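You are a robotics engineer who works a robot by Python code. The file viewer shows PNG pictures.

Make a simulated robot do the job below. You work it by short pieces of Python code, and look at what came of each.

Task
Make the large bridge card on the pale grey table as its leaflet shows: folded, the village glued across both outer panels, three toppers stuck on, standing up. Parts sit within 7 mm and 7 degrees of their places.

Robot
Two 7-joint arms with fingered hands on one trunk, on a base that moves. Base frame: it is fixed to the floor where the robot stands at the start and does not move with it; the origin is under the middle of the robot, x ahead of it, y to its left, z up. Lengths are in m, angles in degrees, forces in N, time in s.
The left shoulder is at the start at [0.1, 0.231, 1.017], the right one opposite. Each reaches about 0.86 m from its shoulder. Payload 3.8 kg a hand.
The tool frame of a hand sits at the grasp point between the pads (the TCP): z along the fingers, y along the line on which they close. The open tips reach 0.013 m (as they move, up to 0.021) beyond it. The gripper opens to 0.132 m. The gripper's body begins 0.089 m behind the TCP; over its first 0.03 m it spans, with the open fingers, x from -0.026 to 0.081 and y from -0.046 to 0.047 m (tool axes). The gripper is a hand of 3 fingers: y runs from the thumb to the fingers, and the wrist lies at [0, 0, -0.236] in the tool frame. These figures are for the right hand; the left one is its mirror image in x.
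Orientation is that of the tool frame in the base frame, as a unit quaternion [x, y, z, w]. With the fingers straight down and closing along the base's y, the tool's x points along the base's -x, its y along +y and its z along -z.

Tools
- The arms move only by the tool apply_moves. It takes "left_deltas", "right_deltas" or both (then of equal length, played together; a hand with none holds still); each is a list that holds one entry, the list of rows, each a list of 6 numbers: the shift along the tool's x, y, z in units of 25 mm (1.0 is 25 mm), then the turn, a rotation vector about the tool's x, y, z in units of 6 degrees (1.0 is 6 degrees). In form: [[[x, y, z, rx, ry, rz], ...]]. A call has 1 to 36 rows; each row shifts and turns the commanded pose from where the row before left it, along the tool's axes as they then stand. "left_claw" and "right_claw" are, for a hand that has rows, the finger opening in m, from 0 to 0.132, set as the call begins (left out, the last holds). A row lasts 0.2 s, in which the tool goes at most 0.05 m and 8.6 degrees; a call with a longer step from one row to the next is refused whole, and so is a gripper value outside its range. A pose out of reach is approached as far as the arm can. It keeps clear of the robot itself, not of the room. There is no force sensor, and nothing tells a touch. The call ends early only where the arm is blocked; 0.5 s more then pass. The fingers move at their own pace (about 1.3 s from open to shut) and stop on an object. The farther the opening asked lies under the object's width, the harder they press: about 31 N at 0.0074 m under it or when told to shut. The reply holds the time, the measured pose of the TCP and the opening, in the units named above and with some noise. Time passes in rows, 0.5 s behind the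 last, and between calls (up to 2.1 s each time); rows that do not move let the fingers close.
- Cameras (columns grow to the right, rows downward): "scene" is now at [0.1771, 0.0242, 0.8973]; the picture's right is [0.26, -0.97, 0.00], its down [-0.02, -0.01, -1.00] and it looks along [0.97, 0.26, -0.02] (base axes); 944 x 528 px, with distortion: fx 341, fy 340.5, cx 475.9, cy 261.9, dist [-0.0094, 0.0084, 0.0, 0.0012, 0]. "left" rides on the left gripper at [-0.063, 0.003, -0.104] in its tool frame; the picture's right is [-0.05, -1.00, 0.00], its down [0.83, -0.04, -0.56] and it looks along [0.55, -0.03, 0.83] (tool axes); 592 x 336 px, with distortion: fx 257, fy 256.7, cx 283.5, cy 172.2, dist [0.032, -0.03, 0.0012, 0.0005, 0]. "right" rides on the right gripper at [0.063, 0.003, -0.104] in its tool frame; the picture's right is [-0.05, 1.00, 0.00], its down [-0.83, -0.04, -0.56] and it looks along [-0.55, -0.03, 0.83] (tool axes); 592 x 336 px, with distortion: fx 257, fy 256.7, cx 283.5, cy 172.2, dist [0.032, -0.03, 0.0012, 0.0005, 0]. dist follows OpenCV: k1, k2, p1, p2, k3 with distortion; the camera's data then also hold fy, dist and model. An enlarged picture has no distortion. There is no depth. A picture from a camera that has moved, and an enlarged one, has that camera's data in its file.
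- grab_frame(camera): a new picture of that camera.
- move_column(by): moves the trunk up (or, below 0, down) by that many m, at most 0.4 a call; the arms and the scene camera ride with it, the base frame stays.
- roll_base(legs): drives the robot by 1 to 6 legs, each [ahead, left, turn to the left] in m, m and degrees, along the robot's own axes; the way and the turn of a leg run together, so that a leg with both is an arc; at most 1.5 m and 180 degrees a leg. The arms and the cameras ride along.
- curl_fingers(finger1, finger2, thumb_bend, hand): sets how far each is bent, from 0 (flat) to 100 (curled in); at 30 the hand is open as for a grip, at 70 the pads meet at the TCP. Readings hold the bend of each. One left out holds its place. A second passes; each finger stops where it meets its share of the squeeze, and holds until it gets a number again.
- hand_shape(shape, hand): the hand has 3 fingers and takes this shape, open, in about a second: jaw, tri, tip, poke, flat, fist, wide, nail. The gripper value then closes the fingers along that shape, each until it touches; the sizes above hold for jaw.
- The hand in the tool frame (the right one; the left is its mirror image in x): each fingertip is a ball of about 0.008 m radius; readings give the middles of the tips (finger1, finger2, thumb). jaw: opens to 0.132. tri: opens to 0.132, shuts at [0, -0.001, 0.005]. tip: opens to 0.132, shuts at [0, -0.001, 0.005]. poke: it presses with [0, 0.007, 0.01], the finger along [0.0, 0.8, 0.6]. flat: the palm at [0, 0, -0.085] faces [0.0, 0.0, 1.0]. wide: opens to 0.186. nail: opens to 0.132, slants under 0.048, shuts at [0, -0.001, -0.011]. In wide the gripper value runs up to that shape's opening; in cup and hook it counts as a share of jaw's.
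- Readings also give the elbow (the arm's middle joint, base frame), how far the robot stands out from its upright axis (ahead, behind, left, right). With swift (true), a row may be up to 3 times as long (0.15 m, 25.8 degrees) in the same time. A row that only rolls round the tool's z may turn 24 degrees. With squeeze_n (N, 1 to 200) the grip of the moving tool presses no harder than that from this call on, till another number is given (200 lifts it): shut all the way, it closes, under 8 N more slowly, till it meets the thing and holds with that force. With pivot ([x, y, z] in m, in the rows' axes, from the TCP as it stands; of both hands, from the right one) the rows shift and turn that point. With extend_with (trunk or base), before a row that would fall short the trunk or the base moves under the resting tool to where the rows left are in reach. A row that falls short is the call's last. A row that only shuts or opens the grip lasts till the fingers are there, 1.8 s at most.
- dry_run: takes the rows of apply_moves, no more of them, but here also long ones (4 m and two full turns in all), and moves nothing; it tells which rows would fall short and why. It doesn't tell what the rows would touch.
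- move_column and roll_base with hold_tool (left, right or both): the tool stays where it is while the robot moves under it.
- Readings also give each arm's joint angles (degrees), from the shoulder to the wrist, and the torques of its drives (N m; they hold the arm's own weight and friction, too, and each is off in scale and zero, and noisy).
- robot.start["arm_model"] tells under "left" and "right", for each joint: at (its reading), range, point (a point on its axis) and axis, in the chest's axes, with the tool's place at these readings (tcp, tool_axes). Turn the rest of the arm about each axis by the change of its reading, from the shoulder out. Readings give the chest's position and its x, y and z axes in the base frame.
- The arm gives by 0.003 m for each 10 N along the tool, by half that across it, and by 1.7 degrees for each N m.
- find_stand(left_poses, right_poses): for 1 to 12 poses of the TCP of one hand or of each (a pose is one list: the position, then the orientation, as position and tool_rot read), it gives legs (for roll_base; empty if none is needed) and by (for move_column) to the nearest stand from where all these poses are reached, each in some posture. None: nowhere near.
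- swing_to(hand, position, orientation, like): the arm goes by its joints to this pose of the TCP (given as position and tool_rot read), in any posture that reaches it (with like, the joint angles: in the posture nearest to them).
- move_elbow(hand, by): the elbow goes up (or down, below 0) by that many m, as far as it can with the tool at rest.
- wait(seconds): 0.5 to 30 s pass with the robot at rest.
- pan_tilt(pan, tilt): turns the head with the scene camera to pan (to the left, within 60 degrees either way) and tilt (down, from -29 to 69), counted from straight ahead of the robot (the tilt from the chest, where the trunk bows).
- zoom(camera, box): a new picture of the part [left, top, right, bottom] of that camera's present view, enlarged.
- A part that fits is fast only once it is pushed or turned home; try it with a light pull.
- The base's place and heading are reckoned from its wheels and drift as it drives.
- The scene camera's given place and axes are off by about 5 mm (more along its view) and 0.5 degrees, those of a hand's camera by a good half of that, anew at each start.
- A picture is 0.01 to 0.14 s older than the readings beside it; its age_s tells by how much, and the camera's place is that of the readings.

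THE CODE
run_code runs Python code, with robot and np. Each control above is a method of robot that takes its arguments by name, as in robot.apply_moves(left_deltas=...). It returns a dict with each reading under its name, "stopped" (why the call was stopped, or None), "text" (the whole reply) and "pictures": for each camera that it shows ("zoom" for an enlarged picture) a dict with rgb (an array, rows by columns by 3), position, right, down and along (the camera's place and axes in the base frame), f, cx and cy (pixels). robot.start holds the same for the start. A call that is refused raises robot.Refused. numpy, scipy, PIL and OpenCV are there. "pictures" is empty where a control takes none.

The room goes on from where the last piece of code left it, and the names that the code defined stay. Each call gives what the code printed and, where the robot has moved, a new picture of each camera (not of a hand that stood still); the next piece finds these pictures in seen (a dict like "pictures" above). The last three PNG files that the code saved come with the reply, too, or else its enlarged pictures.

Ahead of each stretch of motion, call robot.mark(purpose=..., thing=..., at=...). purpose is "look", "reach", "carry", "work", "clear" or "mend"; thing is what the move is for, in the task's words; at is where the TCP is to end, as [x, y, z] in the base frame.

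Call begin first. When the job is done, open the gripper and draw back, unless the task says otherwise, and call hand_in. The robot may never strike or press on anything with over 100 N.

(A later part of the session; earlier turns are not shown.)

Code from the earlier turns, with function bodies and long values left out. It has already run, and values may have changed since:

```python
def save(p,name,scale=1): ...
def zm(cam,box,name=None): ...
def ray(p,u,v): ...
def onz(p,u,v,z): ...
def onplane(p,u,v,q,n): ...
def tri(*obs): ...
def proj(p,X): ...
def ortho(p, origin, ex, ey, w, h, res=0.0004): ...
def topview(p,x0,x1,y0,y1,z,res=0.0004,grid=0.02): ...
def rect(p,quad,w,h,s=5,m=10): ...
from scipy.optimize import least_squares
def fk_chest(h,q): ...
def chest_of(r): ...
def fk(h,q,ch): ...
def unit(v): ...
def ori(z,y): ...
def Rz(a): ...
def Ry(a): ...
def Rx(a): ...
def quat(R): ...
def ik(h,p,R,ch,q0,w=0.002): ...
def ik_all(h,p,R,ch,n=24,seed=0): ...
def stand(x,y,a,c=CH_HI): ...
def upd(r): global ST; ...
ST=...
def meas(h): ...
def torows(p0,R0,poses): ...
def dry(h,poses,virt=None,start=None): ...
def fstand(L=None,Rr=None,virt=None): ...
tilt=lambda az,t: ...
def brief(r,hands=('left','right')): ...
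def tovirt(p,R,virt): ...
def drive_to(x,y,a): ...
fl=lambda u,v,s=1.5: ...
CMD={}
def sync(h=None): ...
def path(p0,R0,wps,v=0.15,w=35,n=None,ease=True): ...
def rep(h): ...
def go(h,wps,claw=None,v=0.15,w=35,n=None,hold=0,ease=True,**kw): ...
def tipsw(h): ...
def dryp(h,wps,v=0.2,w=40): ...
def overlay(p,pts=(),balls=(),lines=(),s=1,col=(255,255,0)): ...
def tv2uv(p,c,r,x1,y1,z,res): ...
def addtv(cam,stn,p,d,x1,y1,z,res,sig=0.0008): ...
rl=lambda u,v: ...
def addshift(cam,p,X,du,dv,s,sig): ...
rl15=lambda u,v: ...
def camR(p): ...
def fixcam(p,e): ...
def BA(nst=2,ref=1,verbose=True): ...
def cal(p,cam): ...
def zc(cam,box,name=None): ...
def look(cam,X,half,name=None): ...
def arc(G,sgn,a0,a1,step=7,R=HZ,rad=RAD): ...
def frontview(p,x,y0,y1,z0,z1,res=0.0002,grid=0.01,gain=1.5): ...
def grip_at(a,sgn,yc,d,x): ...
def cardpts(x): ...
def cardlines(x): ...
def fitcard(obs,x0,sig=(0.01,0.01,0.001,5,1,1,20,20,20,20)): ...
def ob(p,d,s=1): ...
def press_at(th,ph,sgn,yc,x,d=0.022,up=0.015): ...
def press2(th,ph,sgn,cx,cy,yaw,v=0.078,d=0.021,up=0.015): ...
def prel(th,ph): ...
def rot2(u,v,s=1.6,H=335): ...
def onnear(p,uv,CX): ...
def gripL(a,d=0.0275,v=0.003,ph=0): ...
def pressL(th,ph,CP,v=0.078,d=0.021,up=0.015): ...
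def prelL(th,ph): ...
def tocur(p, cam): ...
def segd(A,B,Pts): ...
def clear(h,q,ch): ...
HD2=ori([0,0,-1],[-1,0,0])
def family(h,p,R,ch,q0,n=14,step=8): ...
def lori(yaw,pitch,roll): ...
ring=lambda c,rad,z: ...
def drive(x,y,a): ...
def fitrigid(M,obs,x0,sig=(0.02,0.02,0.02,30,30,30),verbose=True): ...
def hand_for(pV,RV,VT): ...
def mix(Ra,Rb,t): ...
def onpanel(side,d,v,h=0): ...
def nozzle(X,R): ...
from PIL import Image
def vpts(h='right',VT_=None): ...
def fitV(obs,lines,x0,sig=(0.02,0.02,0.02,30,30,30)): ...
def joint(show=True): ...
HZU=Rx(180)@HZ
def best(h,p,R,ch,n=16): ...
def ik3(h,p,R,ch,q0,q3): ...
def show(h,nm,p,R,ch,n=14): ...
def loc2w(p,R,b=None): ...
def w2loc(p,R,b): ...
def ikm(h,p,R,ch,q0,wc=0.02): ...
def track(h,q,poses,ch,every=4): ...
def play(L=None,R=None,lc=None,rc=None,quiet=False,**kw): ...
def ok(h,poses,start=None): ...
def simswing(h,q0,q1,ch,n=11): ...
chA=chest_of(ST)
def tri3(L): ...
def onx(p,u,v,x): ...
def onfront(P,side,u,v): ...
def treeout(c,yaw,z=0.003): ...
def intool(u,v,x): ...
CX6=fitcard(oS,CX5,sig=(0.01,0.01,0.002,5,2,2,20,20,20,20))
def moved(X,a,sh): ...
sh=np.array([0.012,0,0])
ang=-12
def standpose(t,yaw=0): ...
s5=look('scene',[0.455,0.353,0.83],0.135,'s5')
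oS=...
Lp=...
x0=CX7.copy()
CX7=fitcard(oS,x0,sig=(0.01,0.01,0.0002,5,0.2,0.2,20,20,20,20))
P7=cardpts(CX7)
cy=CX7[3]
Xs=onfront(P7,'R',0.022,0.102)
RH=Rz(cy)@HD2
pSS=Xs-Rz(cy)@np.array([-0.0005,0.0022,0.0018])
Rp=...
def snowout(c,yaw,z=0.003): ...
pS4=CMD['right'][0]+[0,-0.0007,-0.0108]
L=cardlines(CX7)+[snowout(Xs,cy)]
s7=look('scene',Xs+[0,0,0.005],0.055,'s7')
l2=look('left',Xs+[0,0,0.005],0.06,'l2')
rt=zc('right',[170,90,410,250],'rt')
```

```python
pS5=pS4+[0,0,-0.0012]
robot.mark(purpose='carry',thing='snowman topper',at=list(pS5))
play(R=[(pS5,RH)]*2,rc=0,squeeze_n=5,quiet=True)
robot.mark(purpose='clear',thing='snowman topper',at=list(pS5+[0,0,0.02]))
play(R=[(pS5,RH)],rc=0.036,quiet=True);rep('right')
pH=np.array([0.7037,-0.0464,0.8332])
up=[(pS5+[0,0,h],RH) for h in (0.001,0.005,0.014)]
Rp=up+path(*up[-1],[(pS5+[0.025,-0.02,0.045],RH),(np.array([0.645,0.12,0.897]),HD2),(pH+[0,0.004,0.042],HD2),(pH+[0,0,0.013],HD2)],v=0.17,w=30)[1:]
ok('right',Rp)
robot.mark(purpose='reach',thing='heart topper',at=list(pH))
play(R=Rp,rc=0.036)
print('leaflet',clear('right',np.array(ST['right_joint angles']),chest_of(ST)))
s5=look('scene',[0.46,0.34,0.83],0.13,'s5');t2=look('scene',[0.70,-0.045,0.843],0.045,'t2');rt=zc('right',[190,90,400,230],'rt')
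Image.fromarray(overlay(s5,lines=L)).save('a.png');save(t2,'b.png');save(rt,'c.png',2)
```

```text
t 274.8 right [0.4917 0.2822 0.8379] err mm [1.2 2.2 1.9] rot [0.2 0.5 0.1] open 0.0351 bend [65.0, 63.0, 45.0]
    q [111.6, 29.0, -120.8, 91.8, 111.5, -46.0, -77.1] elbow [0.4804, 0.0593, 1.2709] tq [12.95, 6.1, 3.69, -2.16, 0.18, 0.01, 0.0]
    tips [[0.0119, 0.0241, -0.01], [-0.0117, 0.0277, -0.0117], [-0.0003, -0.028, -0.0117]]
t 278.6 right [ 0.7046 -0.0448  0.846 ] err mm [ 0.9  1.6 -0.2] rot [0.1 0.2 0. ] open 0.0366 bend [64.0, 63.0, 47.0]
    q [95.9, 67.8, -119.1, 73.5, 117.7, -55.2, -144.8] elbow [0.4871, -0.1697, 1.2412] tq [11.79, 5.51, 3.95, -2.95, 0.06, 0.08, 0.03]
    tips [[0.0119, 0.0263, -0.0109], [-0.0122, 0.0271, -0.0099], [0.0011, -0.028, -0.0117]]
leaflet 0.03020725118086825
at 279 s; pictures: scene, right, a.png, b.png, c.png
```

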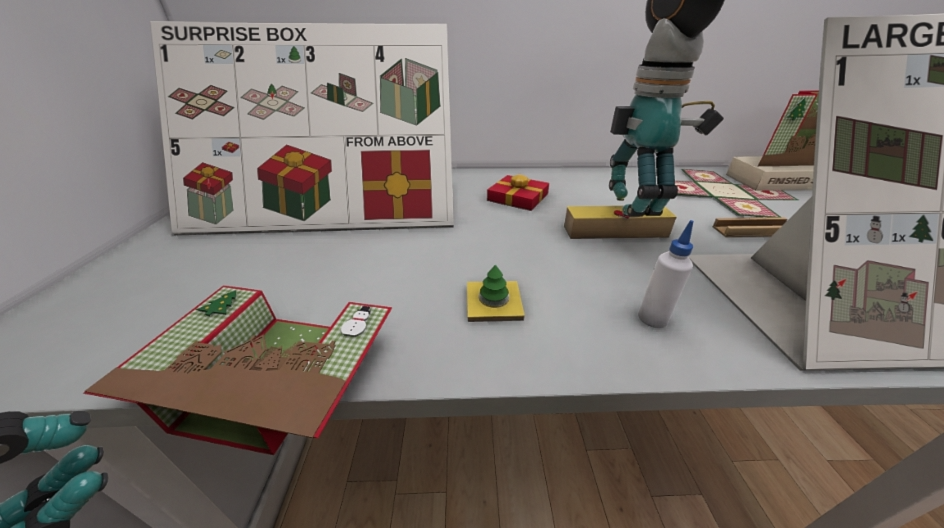

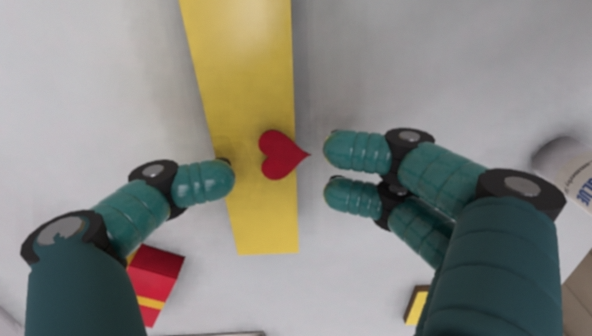

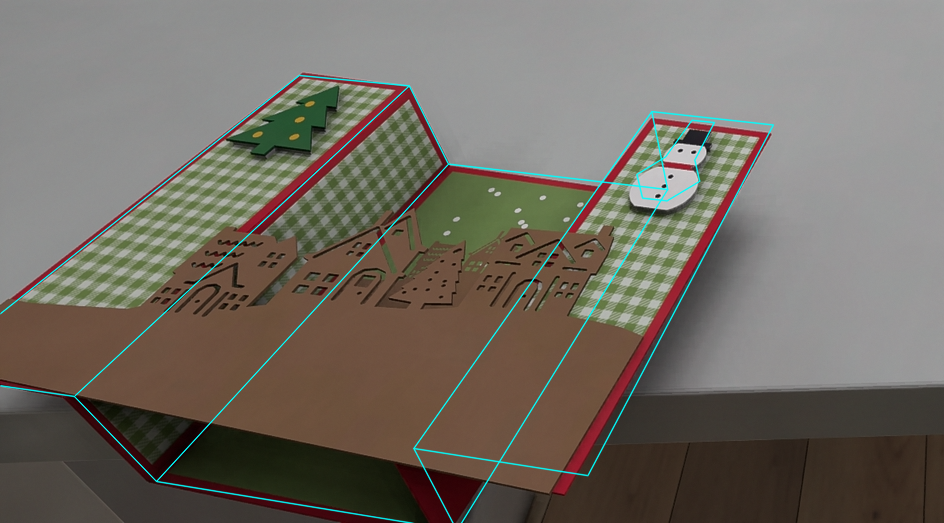

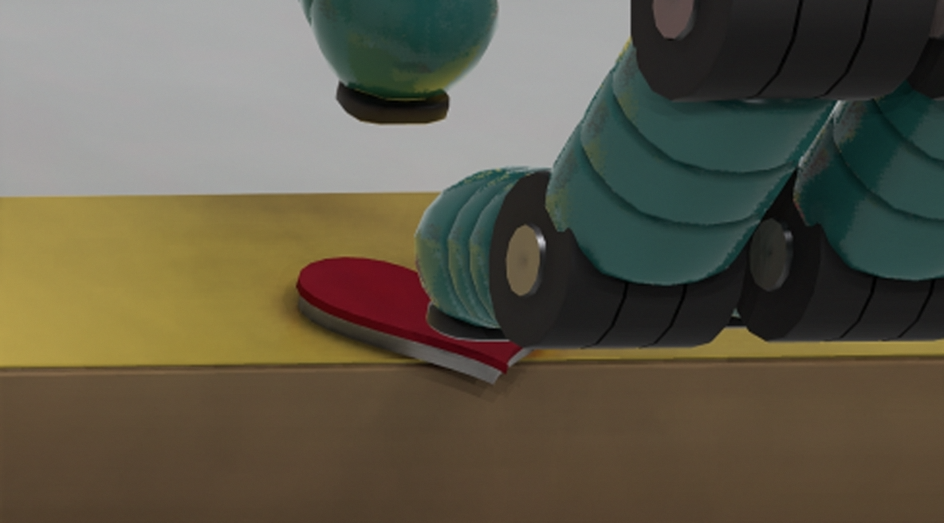

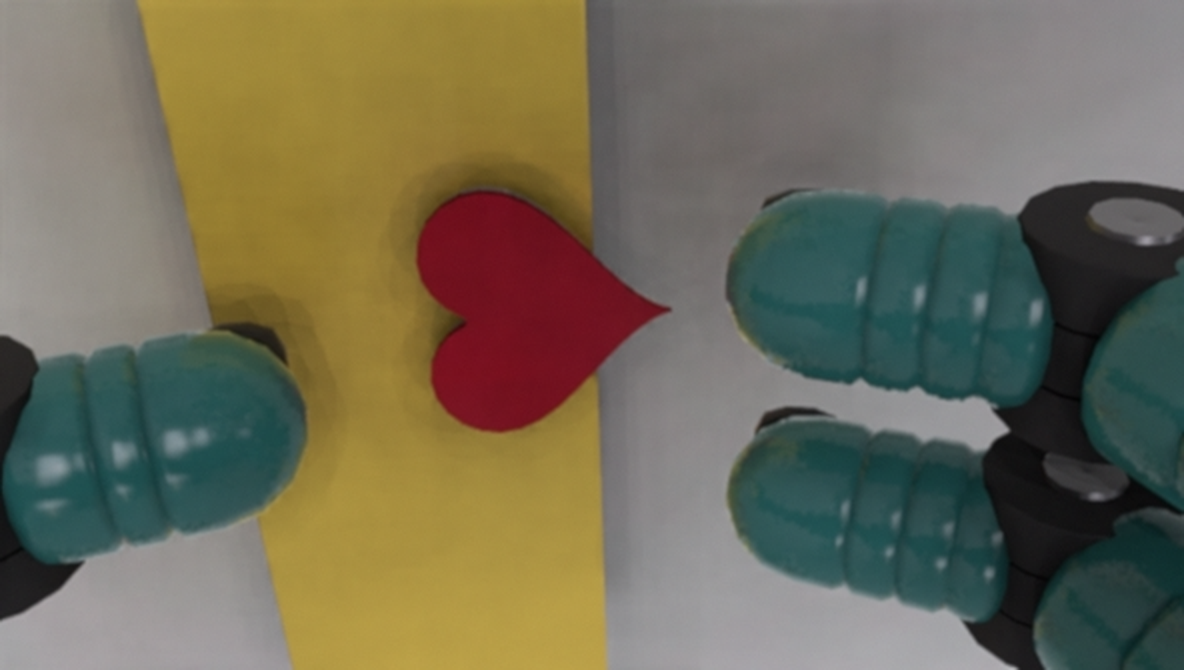

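```python
oS=ob(s5,{'f0':(302,73),'f1':(408,86),'f2':(447,166),'n2':(150,480),'f4':(653,119),'f5':(771,133),'n5':(566,495)})
CX8=fitcard(oS,CX7,sig=(0.01,0.01,0.0002,5,0.2,0.2,20,20,20,20));P8=cardpts(CX8);cy=CX8[3]
def uvof(P,X):
    ev=unit(P['f0']-P['n0']+P['f5']-P['n5']);eu=unit(P['n5']-P['n0']);d=np.array(X)-P['n0']
    return np.array([d@eu,d@ev]).round(4)*1000
W=np.linalg.norm(P8['n5']-P8['n0']);print('width',W)
for k,uv in {'tree tip':(339,85),'tree BL':(227,139),'tree BR':(311,151),'hat top':(699,130),'snow btn3':(657,196),'snow bottom':(648,209)}.items(): print(k,uvof(P8,onz(s5,*uv,0.8428)))
nx=meas('right')[0][0]+0.028-0.004+0.0005
Xn=onx(t2,397,124,nx);print('thumb nail',Xn.round(4),'heart point',onz(t2,503,365,0.8372).round(4))
```

```text
card [  0.4002   0.3716   0.8019 -11.8283   0.3283   0.4296  85.2734  85.9458  86.7592  86.0748] res mm [0.3 0.3 0.9 1.  0.6 0.5 0.4]
width 0.1830905647395049
tree tip [ 23.4 119.8]
tree BL [ 8.4 88. ]
tree BR [40.1 87.9]
hat top [160.2 120.2]
snow btn3 [160.8  89.1]
snow bottom [160.7  83.5]
thumb nail [ 0.7291 -0.0467  0.846 ] heart point [ 0.6899 -0.0444  0.8372]
at 279 s; pictures: none, as the robot has not moved
```

```python
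pH=CMD['right'][0]+[-0.001,0.0005,-0.0128]
robot.mark(purpose='reach',thing='heart topper',at=list(pH))
go('right',[(pH+[0,0,0.004],HD2),(pH,HD2)],claw=0.036,v=0.025)
t2=look('scene',[0.70,-0.045,0.84],0.045,'t2');rt=zc('right',[190,100,400,240],'rt')
save(t2,'a.png');save(rt,'b.png',2)
```

```text
t 279.8 right [ 0.7022 -0.045   0.8335] err mm [-0.5  0.9  0.1] rot [0.1 0.2 0. ] open 0.0366 bend [64.0, 63.0, 47.0]
    q [94.3, 67.0, -118.8, 73.0, 117.3, -54.1, -144.6] elbow [0.4874, -0.1663, 1.2352] tq [12.26, 5.69, 3.59, -2.74, 0.01, 0.07, 0.04]
    tips [[0.0119, 0.0263, -0.0109], [-0.0122, 0.0271, -0.0099], [0.0011, -0.028, -0.0117]]
at 280 s; pictures: scene, right, a.png, b.png
```

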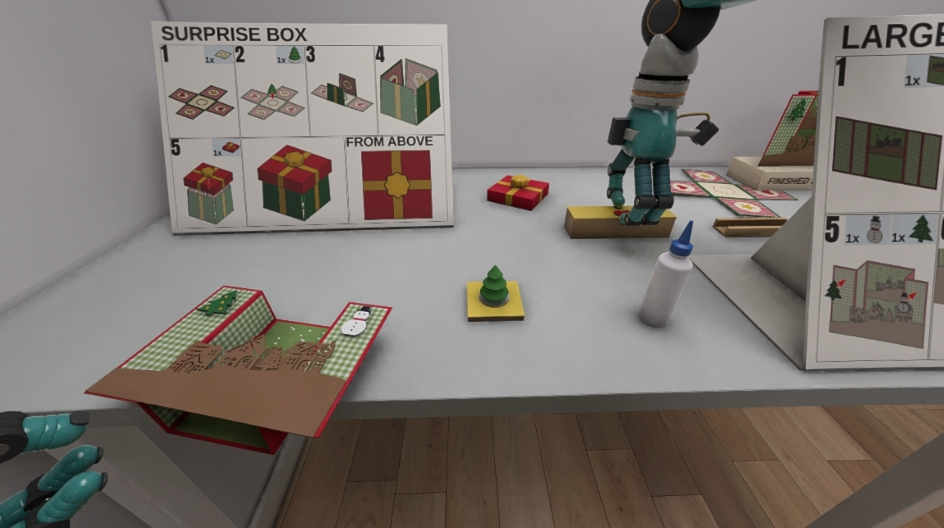

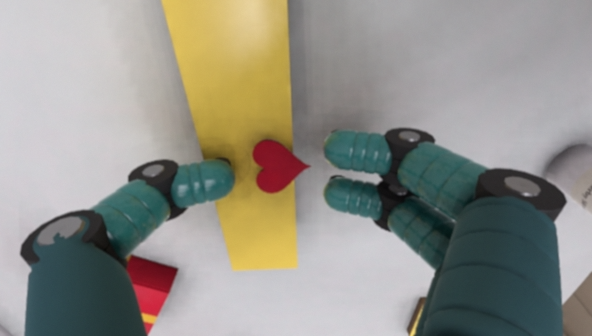

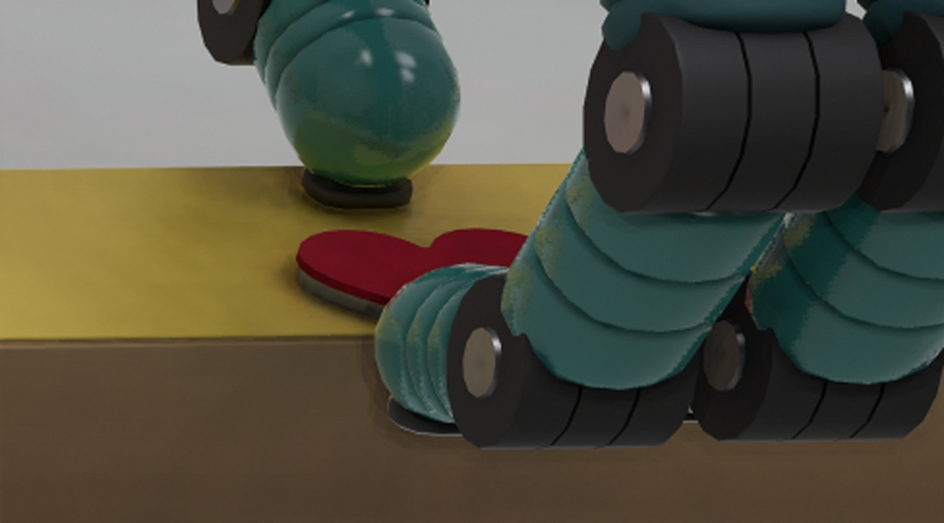

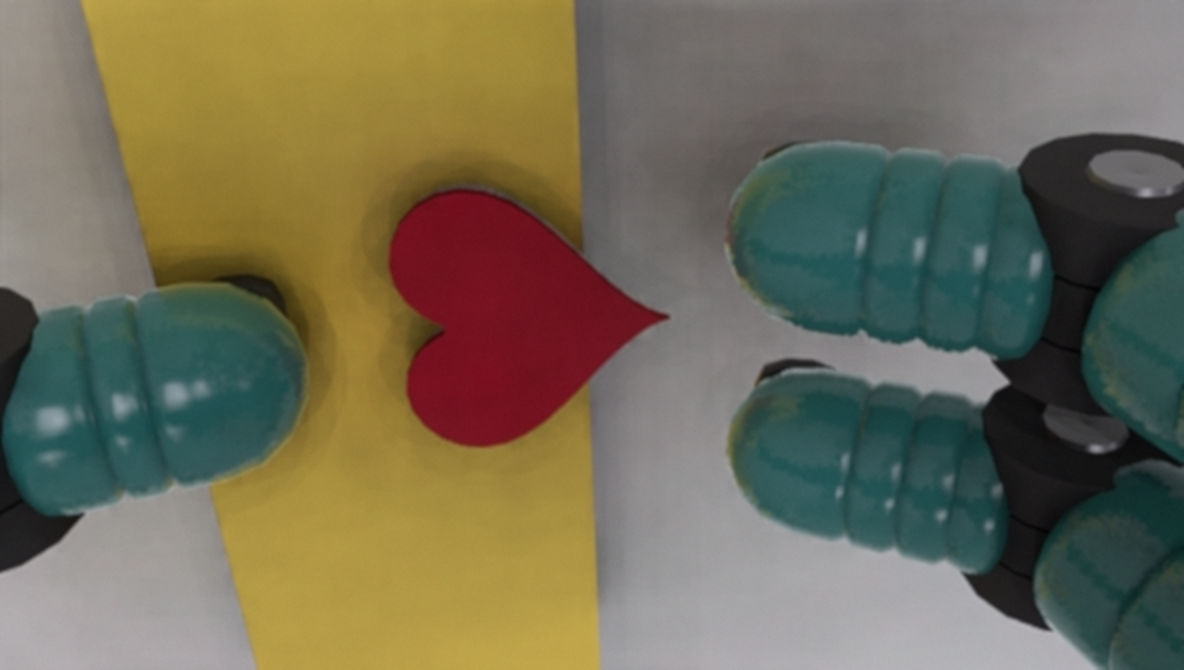

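```python
pH2=pH+[0.0008,-0.0005,0]
play(R=[(pH2,HD2)],rc=0,squeeze_n=5)
t2=look('scene',[0.70,-0.045,0.84],0.045,'t2');rt=zc('right',[190,100,400,240],'rt')
save(t2,'a.png');save(rt,'b.png',2)
```

```text
t 281.7 right [ 0.7049 -0.0453  0.832 ] err mm [ 1.4  1.1 -1.4] rot [0.1 0.2 0. ] open 0.0094 bend [74.0, 72.0, 54.0]
    q [94.2, 67.0, -118.6, 72.7, 117.4, -54.2, -144.9] elbow [0.4854, -0.1671, 1.2334] tq [11.59, 5.27, 3.53, -2.98, 0.17, -0.11, -0.09]
    tips [[0.0125, 0.0093, -0.0107], [-0.0123, 0.0121, -0.0099], [0.0005, -0.0175, -0.0121]]
at 282 s; pictures: scene, right, a.png, b.png
```

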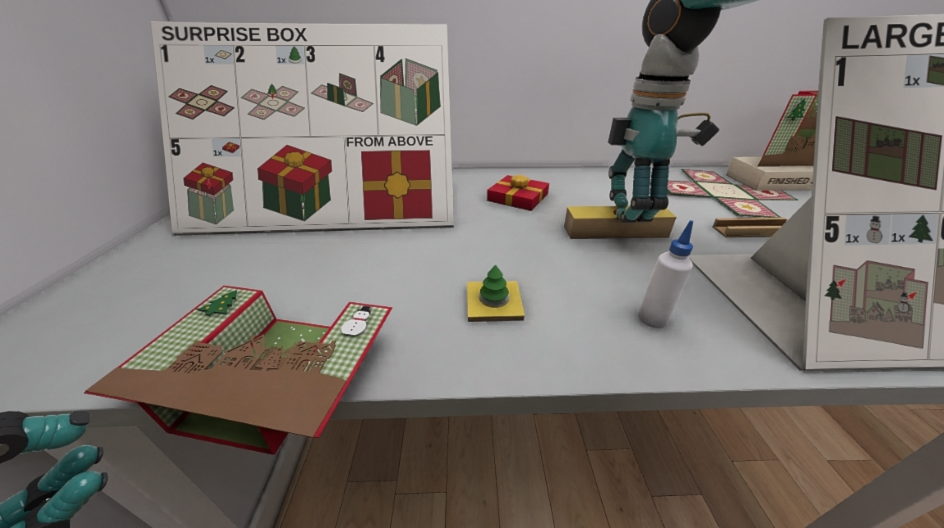

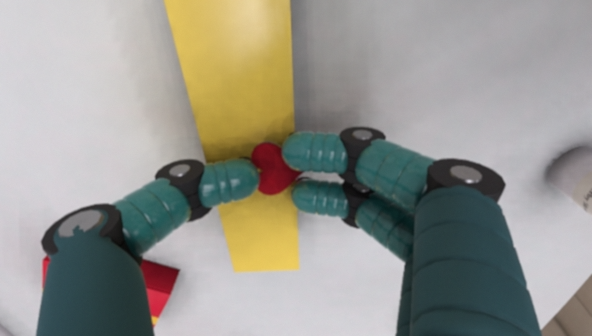

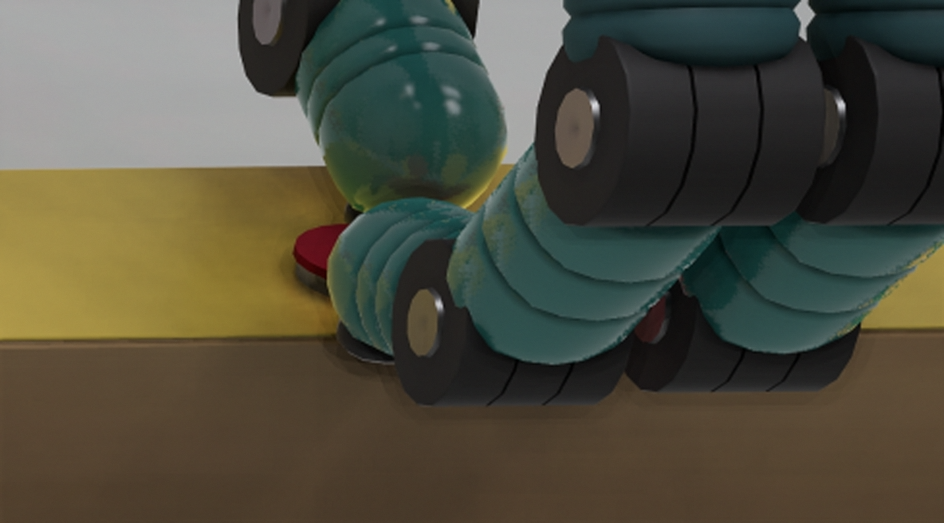

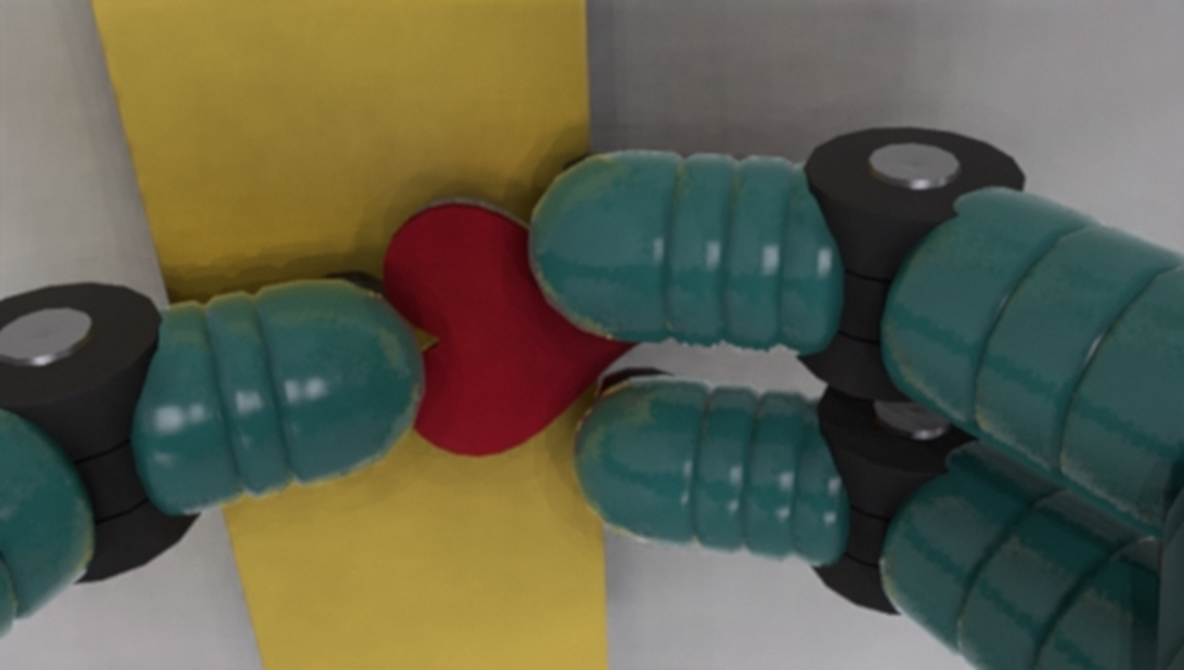

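```python
robot.mark(purpose='carry',thing='heart topper',at=[0.41,0.337,0.84])
play(R=[(pH2+[0,0,h],HD2) for h in (0.0015,0.003,0.005,0.010,0.018,0.026)],rc=0,squeeze_n=5)
t2=look('scene',[0.70,-0.045,0.855],0.045,'t2');rt=zc('right',[190,100,400,240],'rt')
save(t2,'a.png');save(rt,'b.png',2)
```

```text
t 283.3 right [ 0.7038 -0.046   0.859 ] err mm [ 0.3  0.4 -0.4] rot [0.1 0.2 0. ] open 0.0089 bend [74.0, 72.0, 54.0]
    q [97.2, 68.3, -119.4, 74.0, 118.0, -56.4, -144.8] elbow [0.4811, -0.1727, 1.2487] tq [12.68, 5.71, 3.5, -2.37, 0.0, -0.06, 0.02]
    tips [[0.0125, 0.0093, -0.0107], [-0.0123, 0.0121, -0.0099], [0.0005, -0.0175, -0.0121]]
at 283 s; pictures: scene, right, a.png, b.png
```

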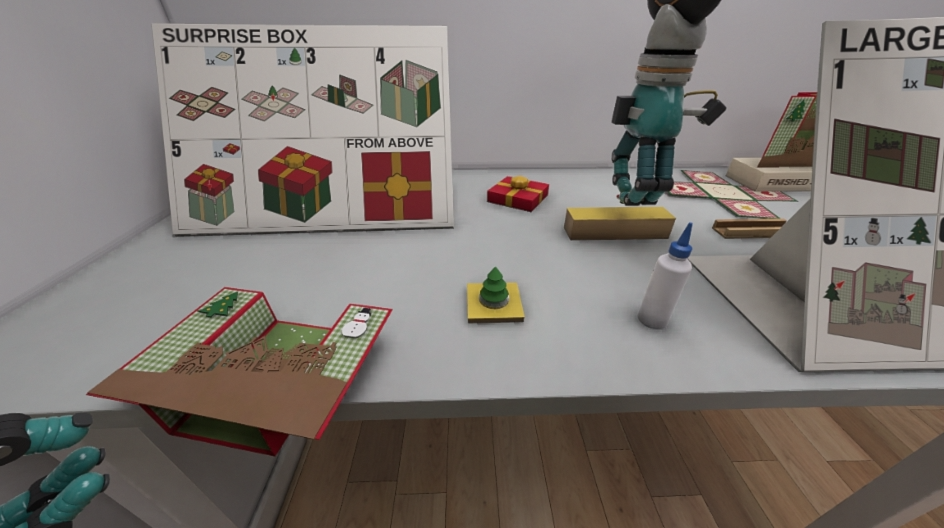

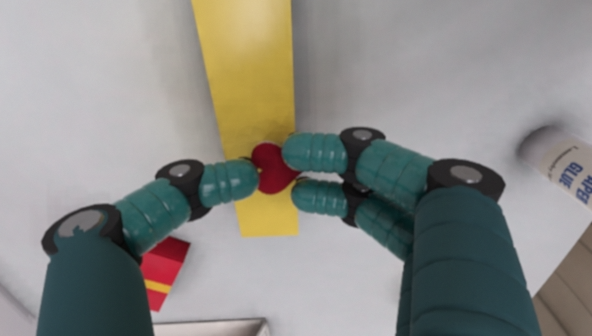

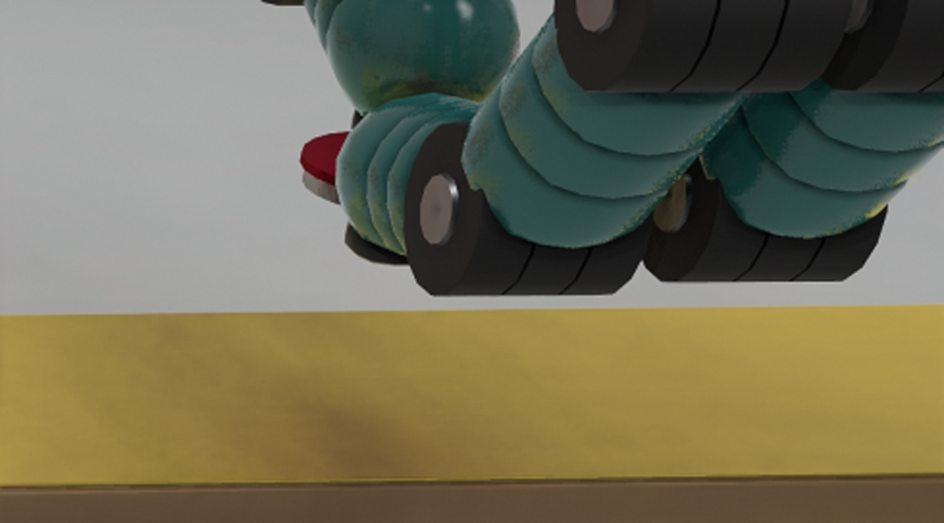

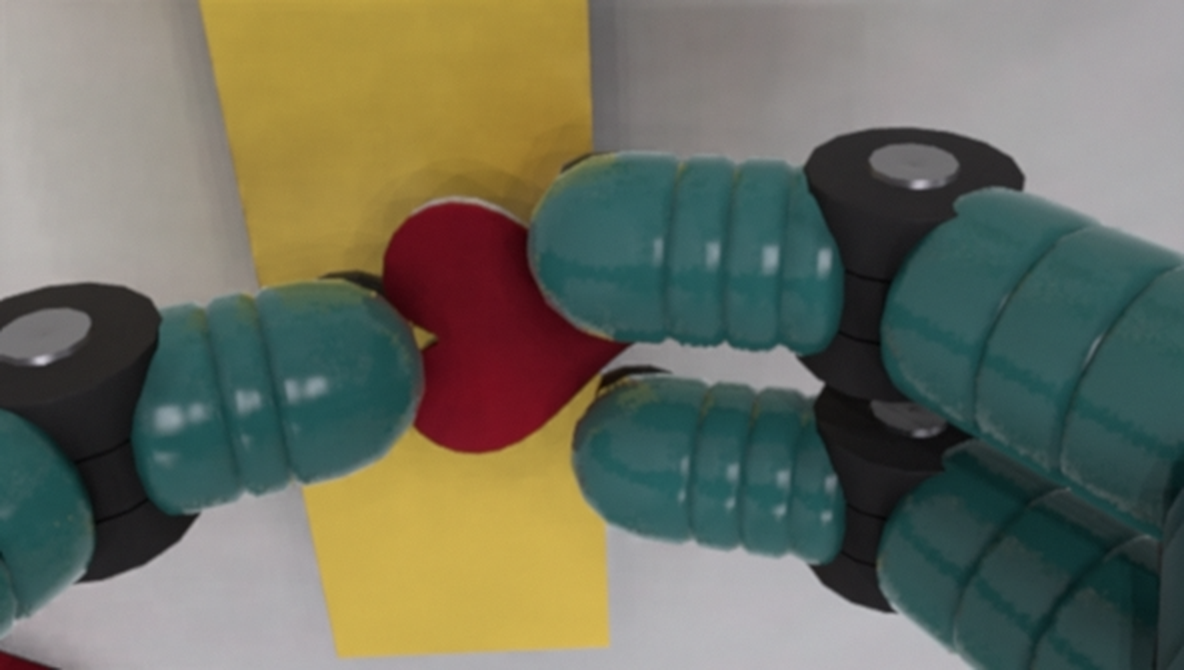

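```python
fs=zc('left',[335,70,390,115],'fs');save(fs,'a.png',2)
s5=look('scene',[0.44,0.35,0.83],0.14,'s5');save(s5,'b.png')
```

```text
at 283 s; pictures: a.png, b.png
```

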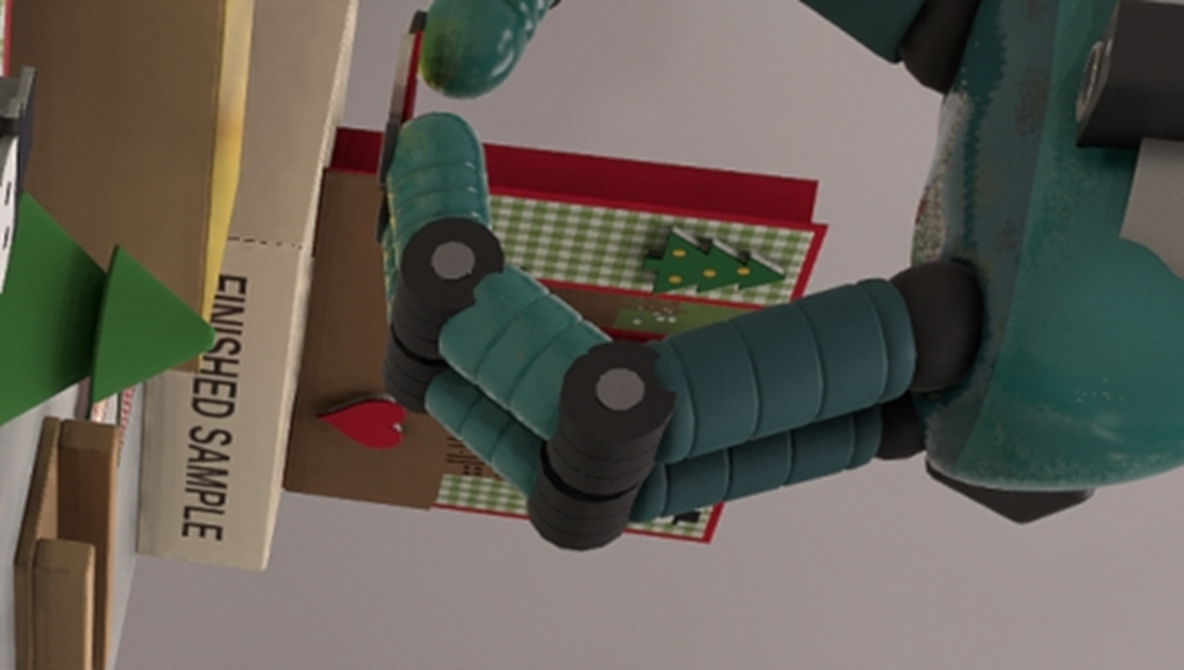

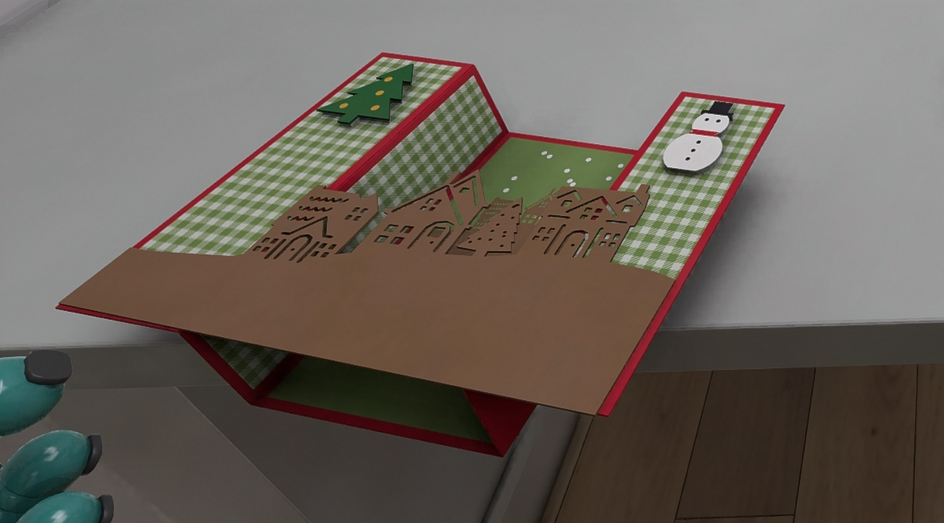

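```python
MS={'BL':(0,0),'BR':(0,-0.1778),'TL':(0.127,0),'TR':(0.127,-0.1778)}
oo=ob(fs,{'BL':(325,169),'BR':(284,488),'TL':(827,226),'TR':(710,543)},2)
def f(x):
    R=Rz(x[3])@Ry(x[4])@Rx(x[5]);res=[]
    for p,k,u,v in oo:
        o,d=ray(p,u,v);w=x[:3]+R@np.r_[MS[k],0]-o;res+=list((w-d*(w@d))/0.001)
    return np.r_[res,(x[4]+90)/2,x[5]/2]
s=least_squares(f,[0.9,-0.35,0.84,0,-90,0],x_scale=[.01]*3+[1]*3);print(s.x.round(3),s.fun.round(1))
Rs=Rz(s.x[3])@Ry(s.x[4])@Rx(s.x[5])
for k,uv,h in (('heart point',(318,417),0.0038),('heart top',(405,421),0.0038),('heart L',(386,400),0.0038),('heart R',(383,448),0.0038),('tree tip',(786,279),0.003),('tree BL',(672,232),0.003),('tree BR',(654,293),0.003),('hat',(700,520),0.003)):
    X=onplane(fs,uv[0]/2,uv[1]/2,s.x[:3]+Rs[:,2]*h,Rs[:,2]);w=Rs.T@(X-s.x[:3]);print(k,'u %.1f v %.1f'%(-w[1]*1000,w[0]*1000))
oS=ob(s5,{'f0':(381,52),'f1':(474,64),'f2':(509,132),'n2':(249,403),'n3':(501,457),'f4':(681,92),'f5':(785,104),'n5':(608,416),'n0':(55,307)})
CX8=fitcard(oS,CX8,sig=(0.01,0.01,0.0002,5,0.2,0.2,20,20,20,20));P8=cardpts(CX8);cy=CX8[3]
vBL=onz(s5,58,303,0.8405);vBR=onz(s5,597,412,0.8405);print(vBL,vBR,np.linalg.norm(vBR-vBL),uvof(P8,vBL),uvof(P8,vBR))
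```

```text
[  0.9    -0.392   0.841  -0.609 -89.825  -0.011] [-0.  -0.   0.2  0.   0.  -0.2  0.   0.   0.1 -0.  -0.  -0.1  0.1 -0. ]
heart point u 124.5 v 7.6
heart top u 120.4 v 32.3
heart L u 109.6 v 25.9
heart R u 138.0 v 27.5
tree tip u 22.3 v 121.4
tree BL u 6.2 v 89.9
tree BR u 36.6 v 90.0
hat u 158.7 v 121.7
card [  0.4002   0.3708   0.8017 -11.9123   0.3998   0.4959  85.0547  85.9213  88.3869  87.7666] res mm [0.4 0.2 0.4 0.4 0.1 0.3 0.2 0.3 0.7]
[0.4205 0.4593 0.8405] [0.3821 0.2853 0.8405] 0.1782065933076555 [1.1 1.4] [179.3  -0.3]
at 283 s; pictures: none, as the robot has not moved
```

```python
eu=unit(vBR-vBL);ev=np.array([-eu[1],eu[0],0]);vy=np.degrees(np.arctan2(ev[1],ev[0]));print(vy)
Xh=vBL+eu*0.124+ev*0.0195;Xh[2]=0.8406;RH=Rz(vy+0.5)@HD2;print(Xh)
pHH=Xh-Rz(vy)@np.array([-0.0016,0.0007,0.0022])-[0.001,0.001,0.0015]
Rp=path(*CMD['right'],[(np.array([0.665,0.07,0.897]),HD2),(np.array([0.50,0.275,0.895]),RH),(pHH+[0.005,-0.003,0.03],RH),(pHH+[0,0,0.010],RH)],v=0.17,w=30)
ok('right',Rp)
robot.mark(purpose='carry',thing='heart topper',at=list(pHH))
play(R=Rp,rc=0,squeeze_n=5)
def heartout(c,yaw,z=0.003):
    pts=[(-0.0127,0),(0.005,0.014),(0.0127,0.007),(0.008,0),(0.0127,-0.007),(0.005,-0.014),(-0.0127,0)]
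    return [np.array(c)+Rz(yaw)@np.array([a,b,z]) for a,b in pts]
L=cardlines(CX8)+[heartout(Xh+[0,0,0.01],vy),[vBL,vBR]]
s7=look('scene',Xh+[0,0,0.005],0.06,'s7');rt=zc('right',[170,60,450,250],'rt');l2=look('left',Xh+[0,0,0.005],0.05,'l2')
Image.fromarray(overlay(s7,lines=L)).save('a.png');Image.fromarray(overlay(rt,lines=L,s=2)).save('b.png');Image.fromarray(overlay(l2,lines=L,s=2)).save('c.png')
```

```text
-12.453607543470277
[0.4128 0.334  0.8406]
t 287.4 right [0.4139 0.3327 0.8484] err mm [0.7 0.7 1.5] rot [ 0.3  0.5 -0.1] open 0.0088 bend [74.0, 72.0, 55.0]
    q [117.1, 19.2, -118.5, 94.3, 112.4, -45.1, -62.8] elbow [0.4502, 0.1111, 1.2847] tq [12.31, 7.62, 3.31, -1.59, 0.02, 0.11, -0.01]
    tips [[0.012, 0.0088, -0.0108], [-0.0123, 0.0121, -0.0099], [0.0005, -0.0175, -0.0121]]
at 287 s; pictures: scene, right, a.png, b.png, c.png
```

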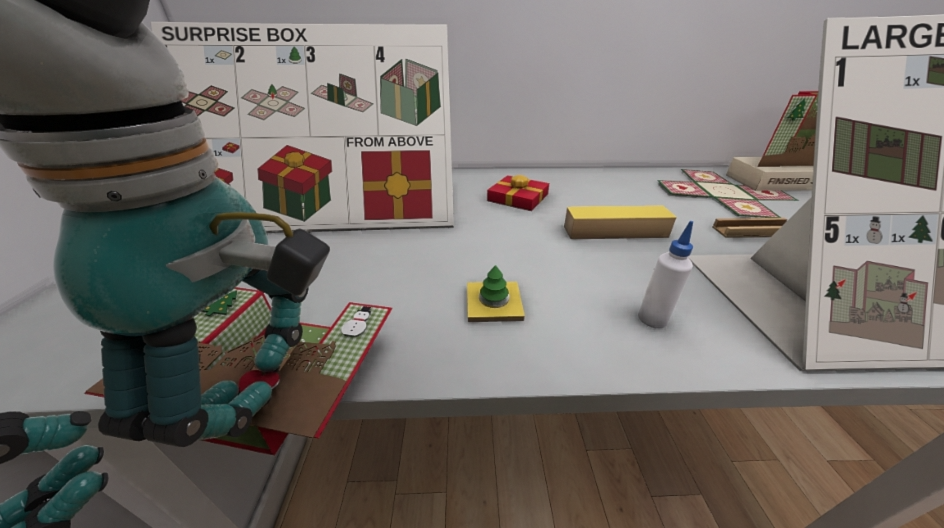

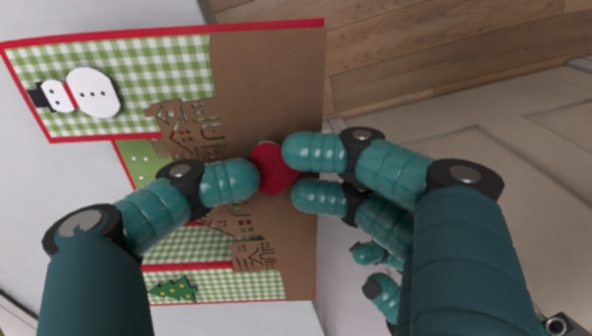

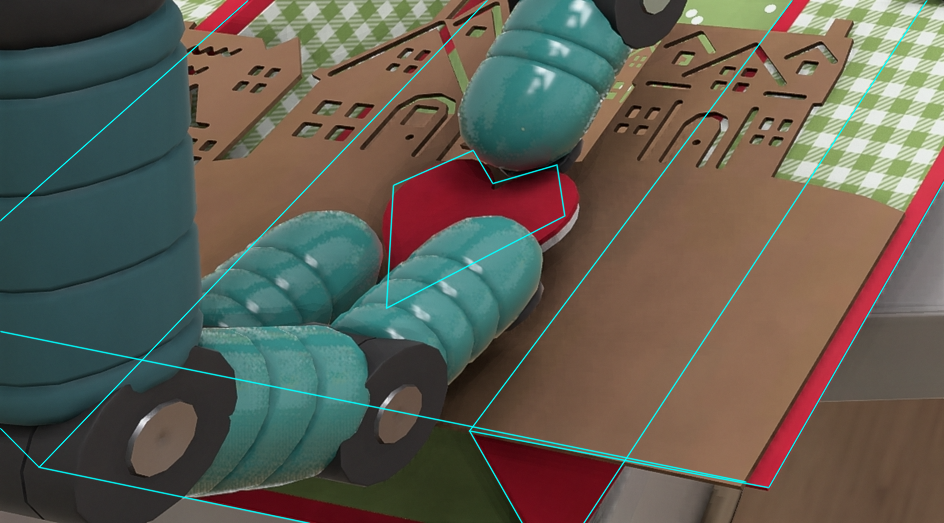

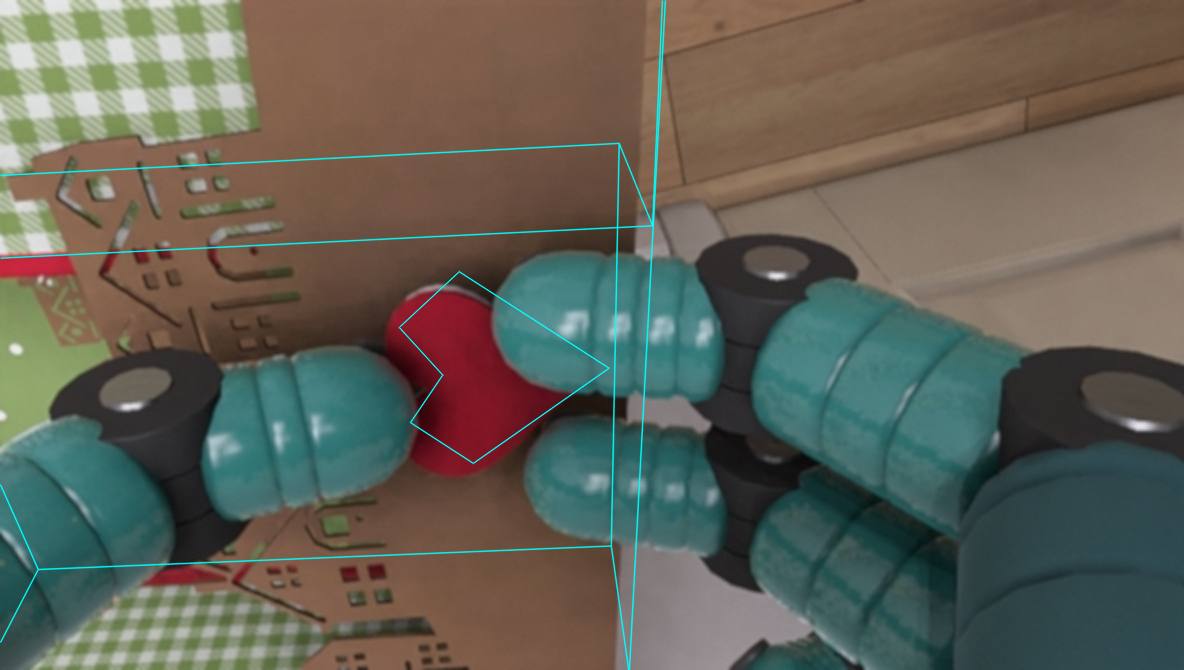

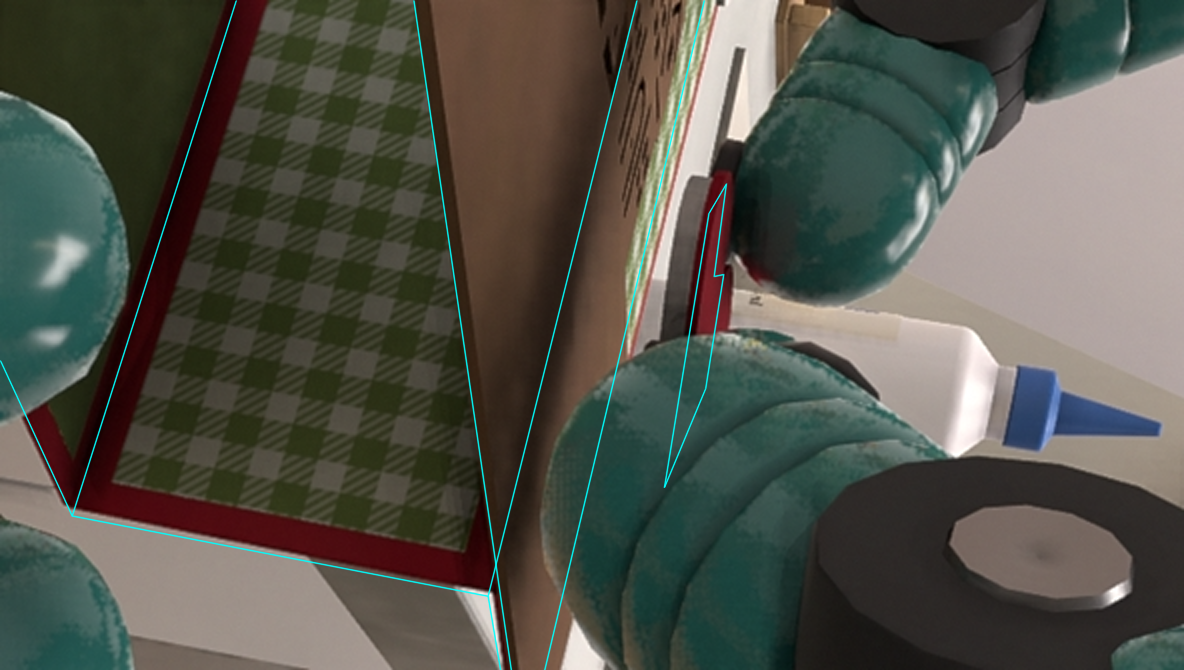

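```python
pH3=CMD['right'][0]+[0,0,-0.0092]
robot.mark(purpose='carry',thing='heart topper',at=list(pH3))
go('right',[(pH3+[0,0,0.003],RH),(pH3,RH)],claw=0,v=0.02,squeeze_n=5)
L=cardlines(CX8)+[heartout(Xh,vy),[vBL,vBR]]
s7=look('scene',Xh+[0,0,0.005],0.06,'s7');l2=look('left',Xh+[0,0,0.005],0.05,'l2')
Image.fromarray(overlay(s7,lines=L)).save('a.png');Image.fromarray(overlay(l2,lines=L,s=2)).save('c.png')
```

```text
t 288.7 right [0.4131 0.3329 0.8397] err mm [-0.1  0.9  2. ] rot [ 0.3  0.1 -0.1] open 0.0088 bend [74.0, 72.0, 55.0]
    q [116.4, 18.2, -119.2, 93.9, 111.2, -44.3, -61.7] elbow [0.451, 0.1141, 1.2822] tq [12.21, 6.71, 3.22, -2.26, 0.08, 0.06, 0.04]
    tips [[0.012, 0.0088, -0.0108], [-0.0123, 0.0121, -0.0099], [0.0005, -0.0175, -0.0121]]
at 289 s; pictures: scene, right, a.png, c.png
```

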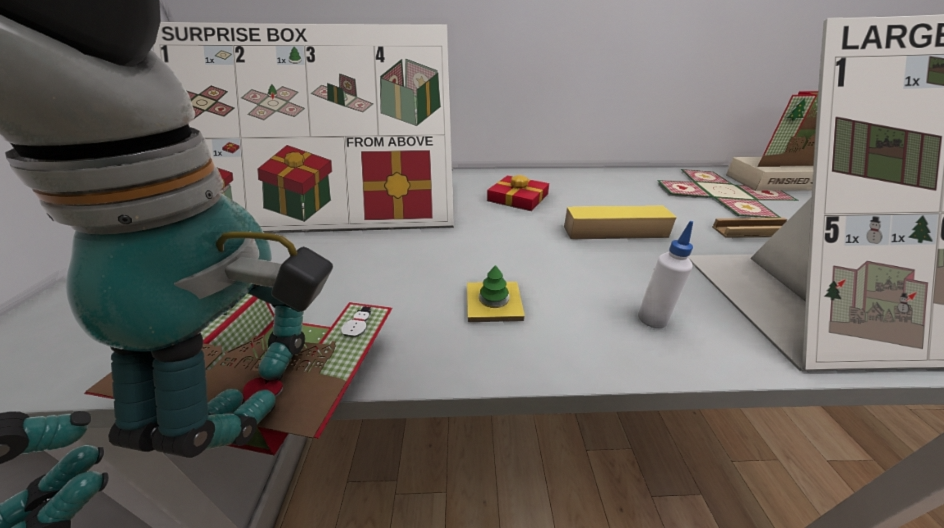

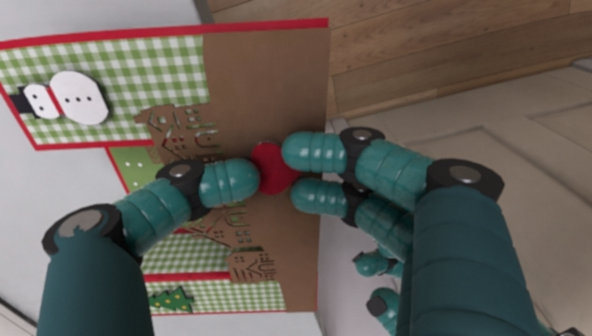

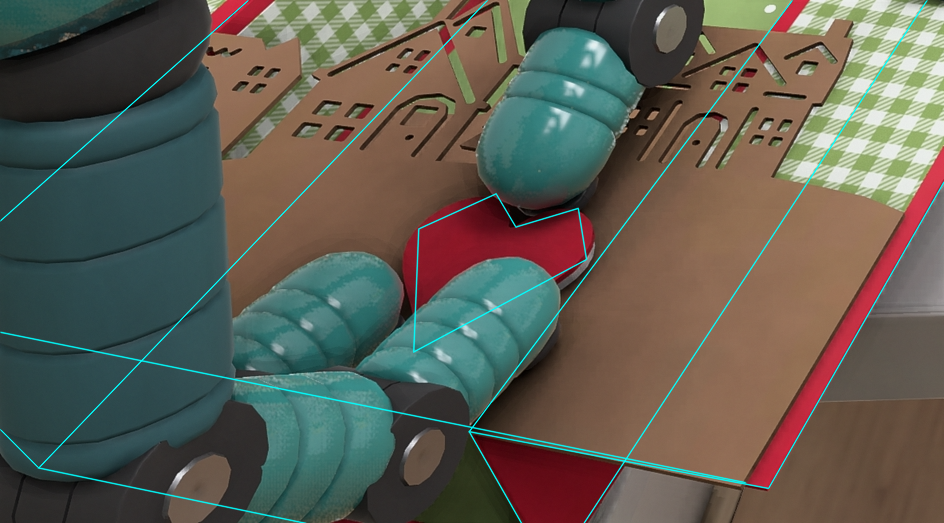

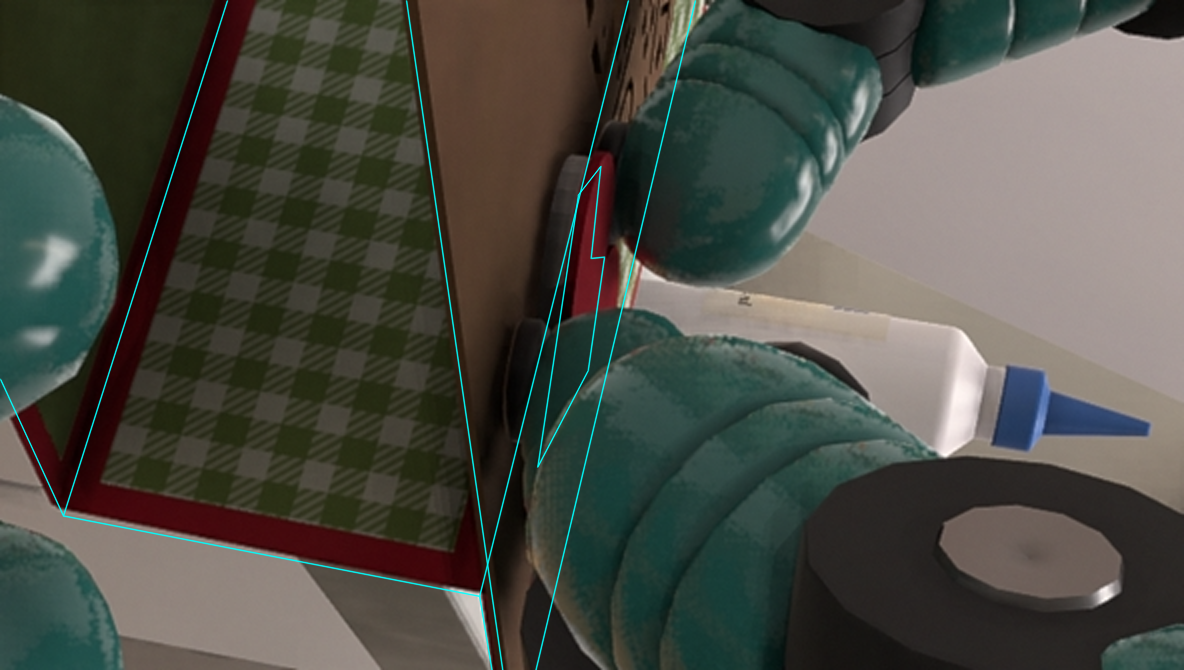

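```python
robot.mark(purpose='clear',thing='heart topper',at=list(pH3+[0,0,0.03]))
play(R=[(pH3,RH)],rc=0.024,quiet=True);rep('right')
up=[(pH3+[0,0,h],RH) for h in (0.002,0.008,0.02)]
RM=Rz(5)@Ry(72)@HZU;pM=np.array([0.43,0.285,0.895])
Rp=up+path(*up[-1],[(pM,RM)],v=0.12,w=30)[1:]
ok('right',Rp)
robot.mark(purpose='reach',thing='snowman topper, to press it on',at=[0.48,0.275,0.842])
play(R=Rp,rc=0.024)
s5=look('scene',[0.44,0.35,0.83],0.14,'s5');rt=cal(robot.grab_frame(camera='right')['pictures']['right'],'right')
Image.fromarray(overlay(s5,lines=L)).save('a.png');save(rt,'b.png',2)
```

```text
t 290.0 right [0.4131 0.3329 0.8398] err mm [-0.1  0.9  2.1] rot [ 0.3  0.1 -0.1] open 0.0239 bend [68.0, 68.0, 52.0]
    q [116.4, 18.2, -119.2, 93.9, 111.2, -44.3, -61.7] elbow [0.451, 0.1141, 1.2822] tq [12.3, 7.17, 3.59, -1.98, 0.14, -0.04, -0.02]
    tips [[0.0122, 0.0198, -0.0111], [-0.0119, 0.0198, -0.011], [0.0001, -0.0205, -0.0115]]
t 292.2 right [0.4291 0.2859 0.897 ] err mm [-0.9  0.9  2. ] rot [ 0.2  0.3 -0.2] open 0.024 bend [68.0, 68.0, 52.0]
    q [133.9, 18.7, -127.2, 114.4, 89.8, -39.4, -48.0] elbow [0.4001, 0.1177, 1.3687] tq [10.64, 7.54, 1.8, -2.54, -0.13, -0.41, 0.01]
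    tips [[0.0122, 0.0198, -0.0111], [-0.0119, 0.0198, -0.011], [0.0001, -0.0205, -0.0115]]
at 292 s; pictures: scene, right, a.png, b.png
```

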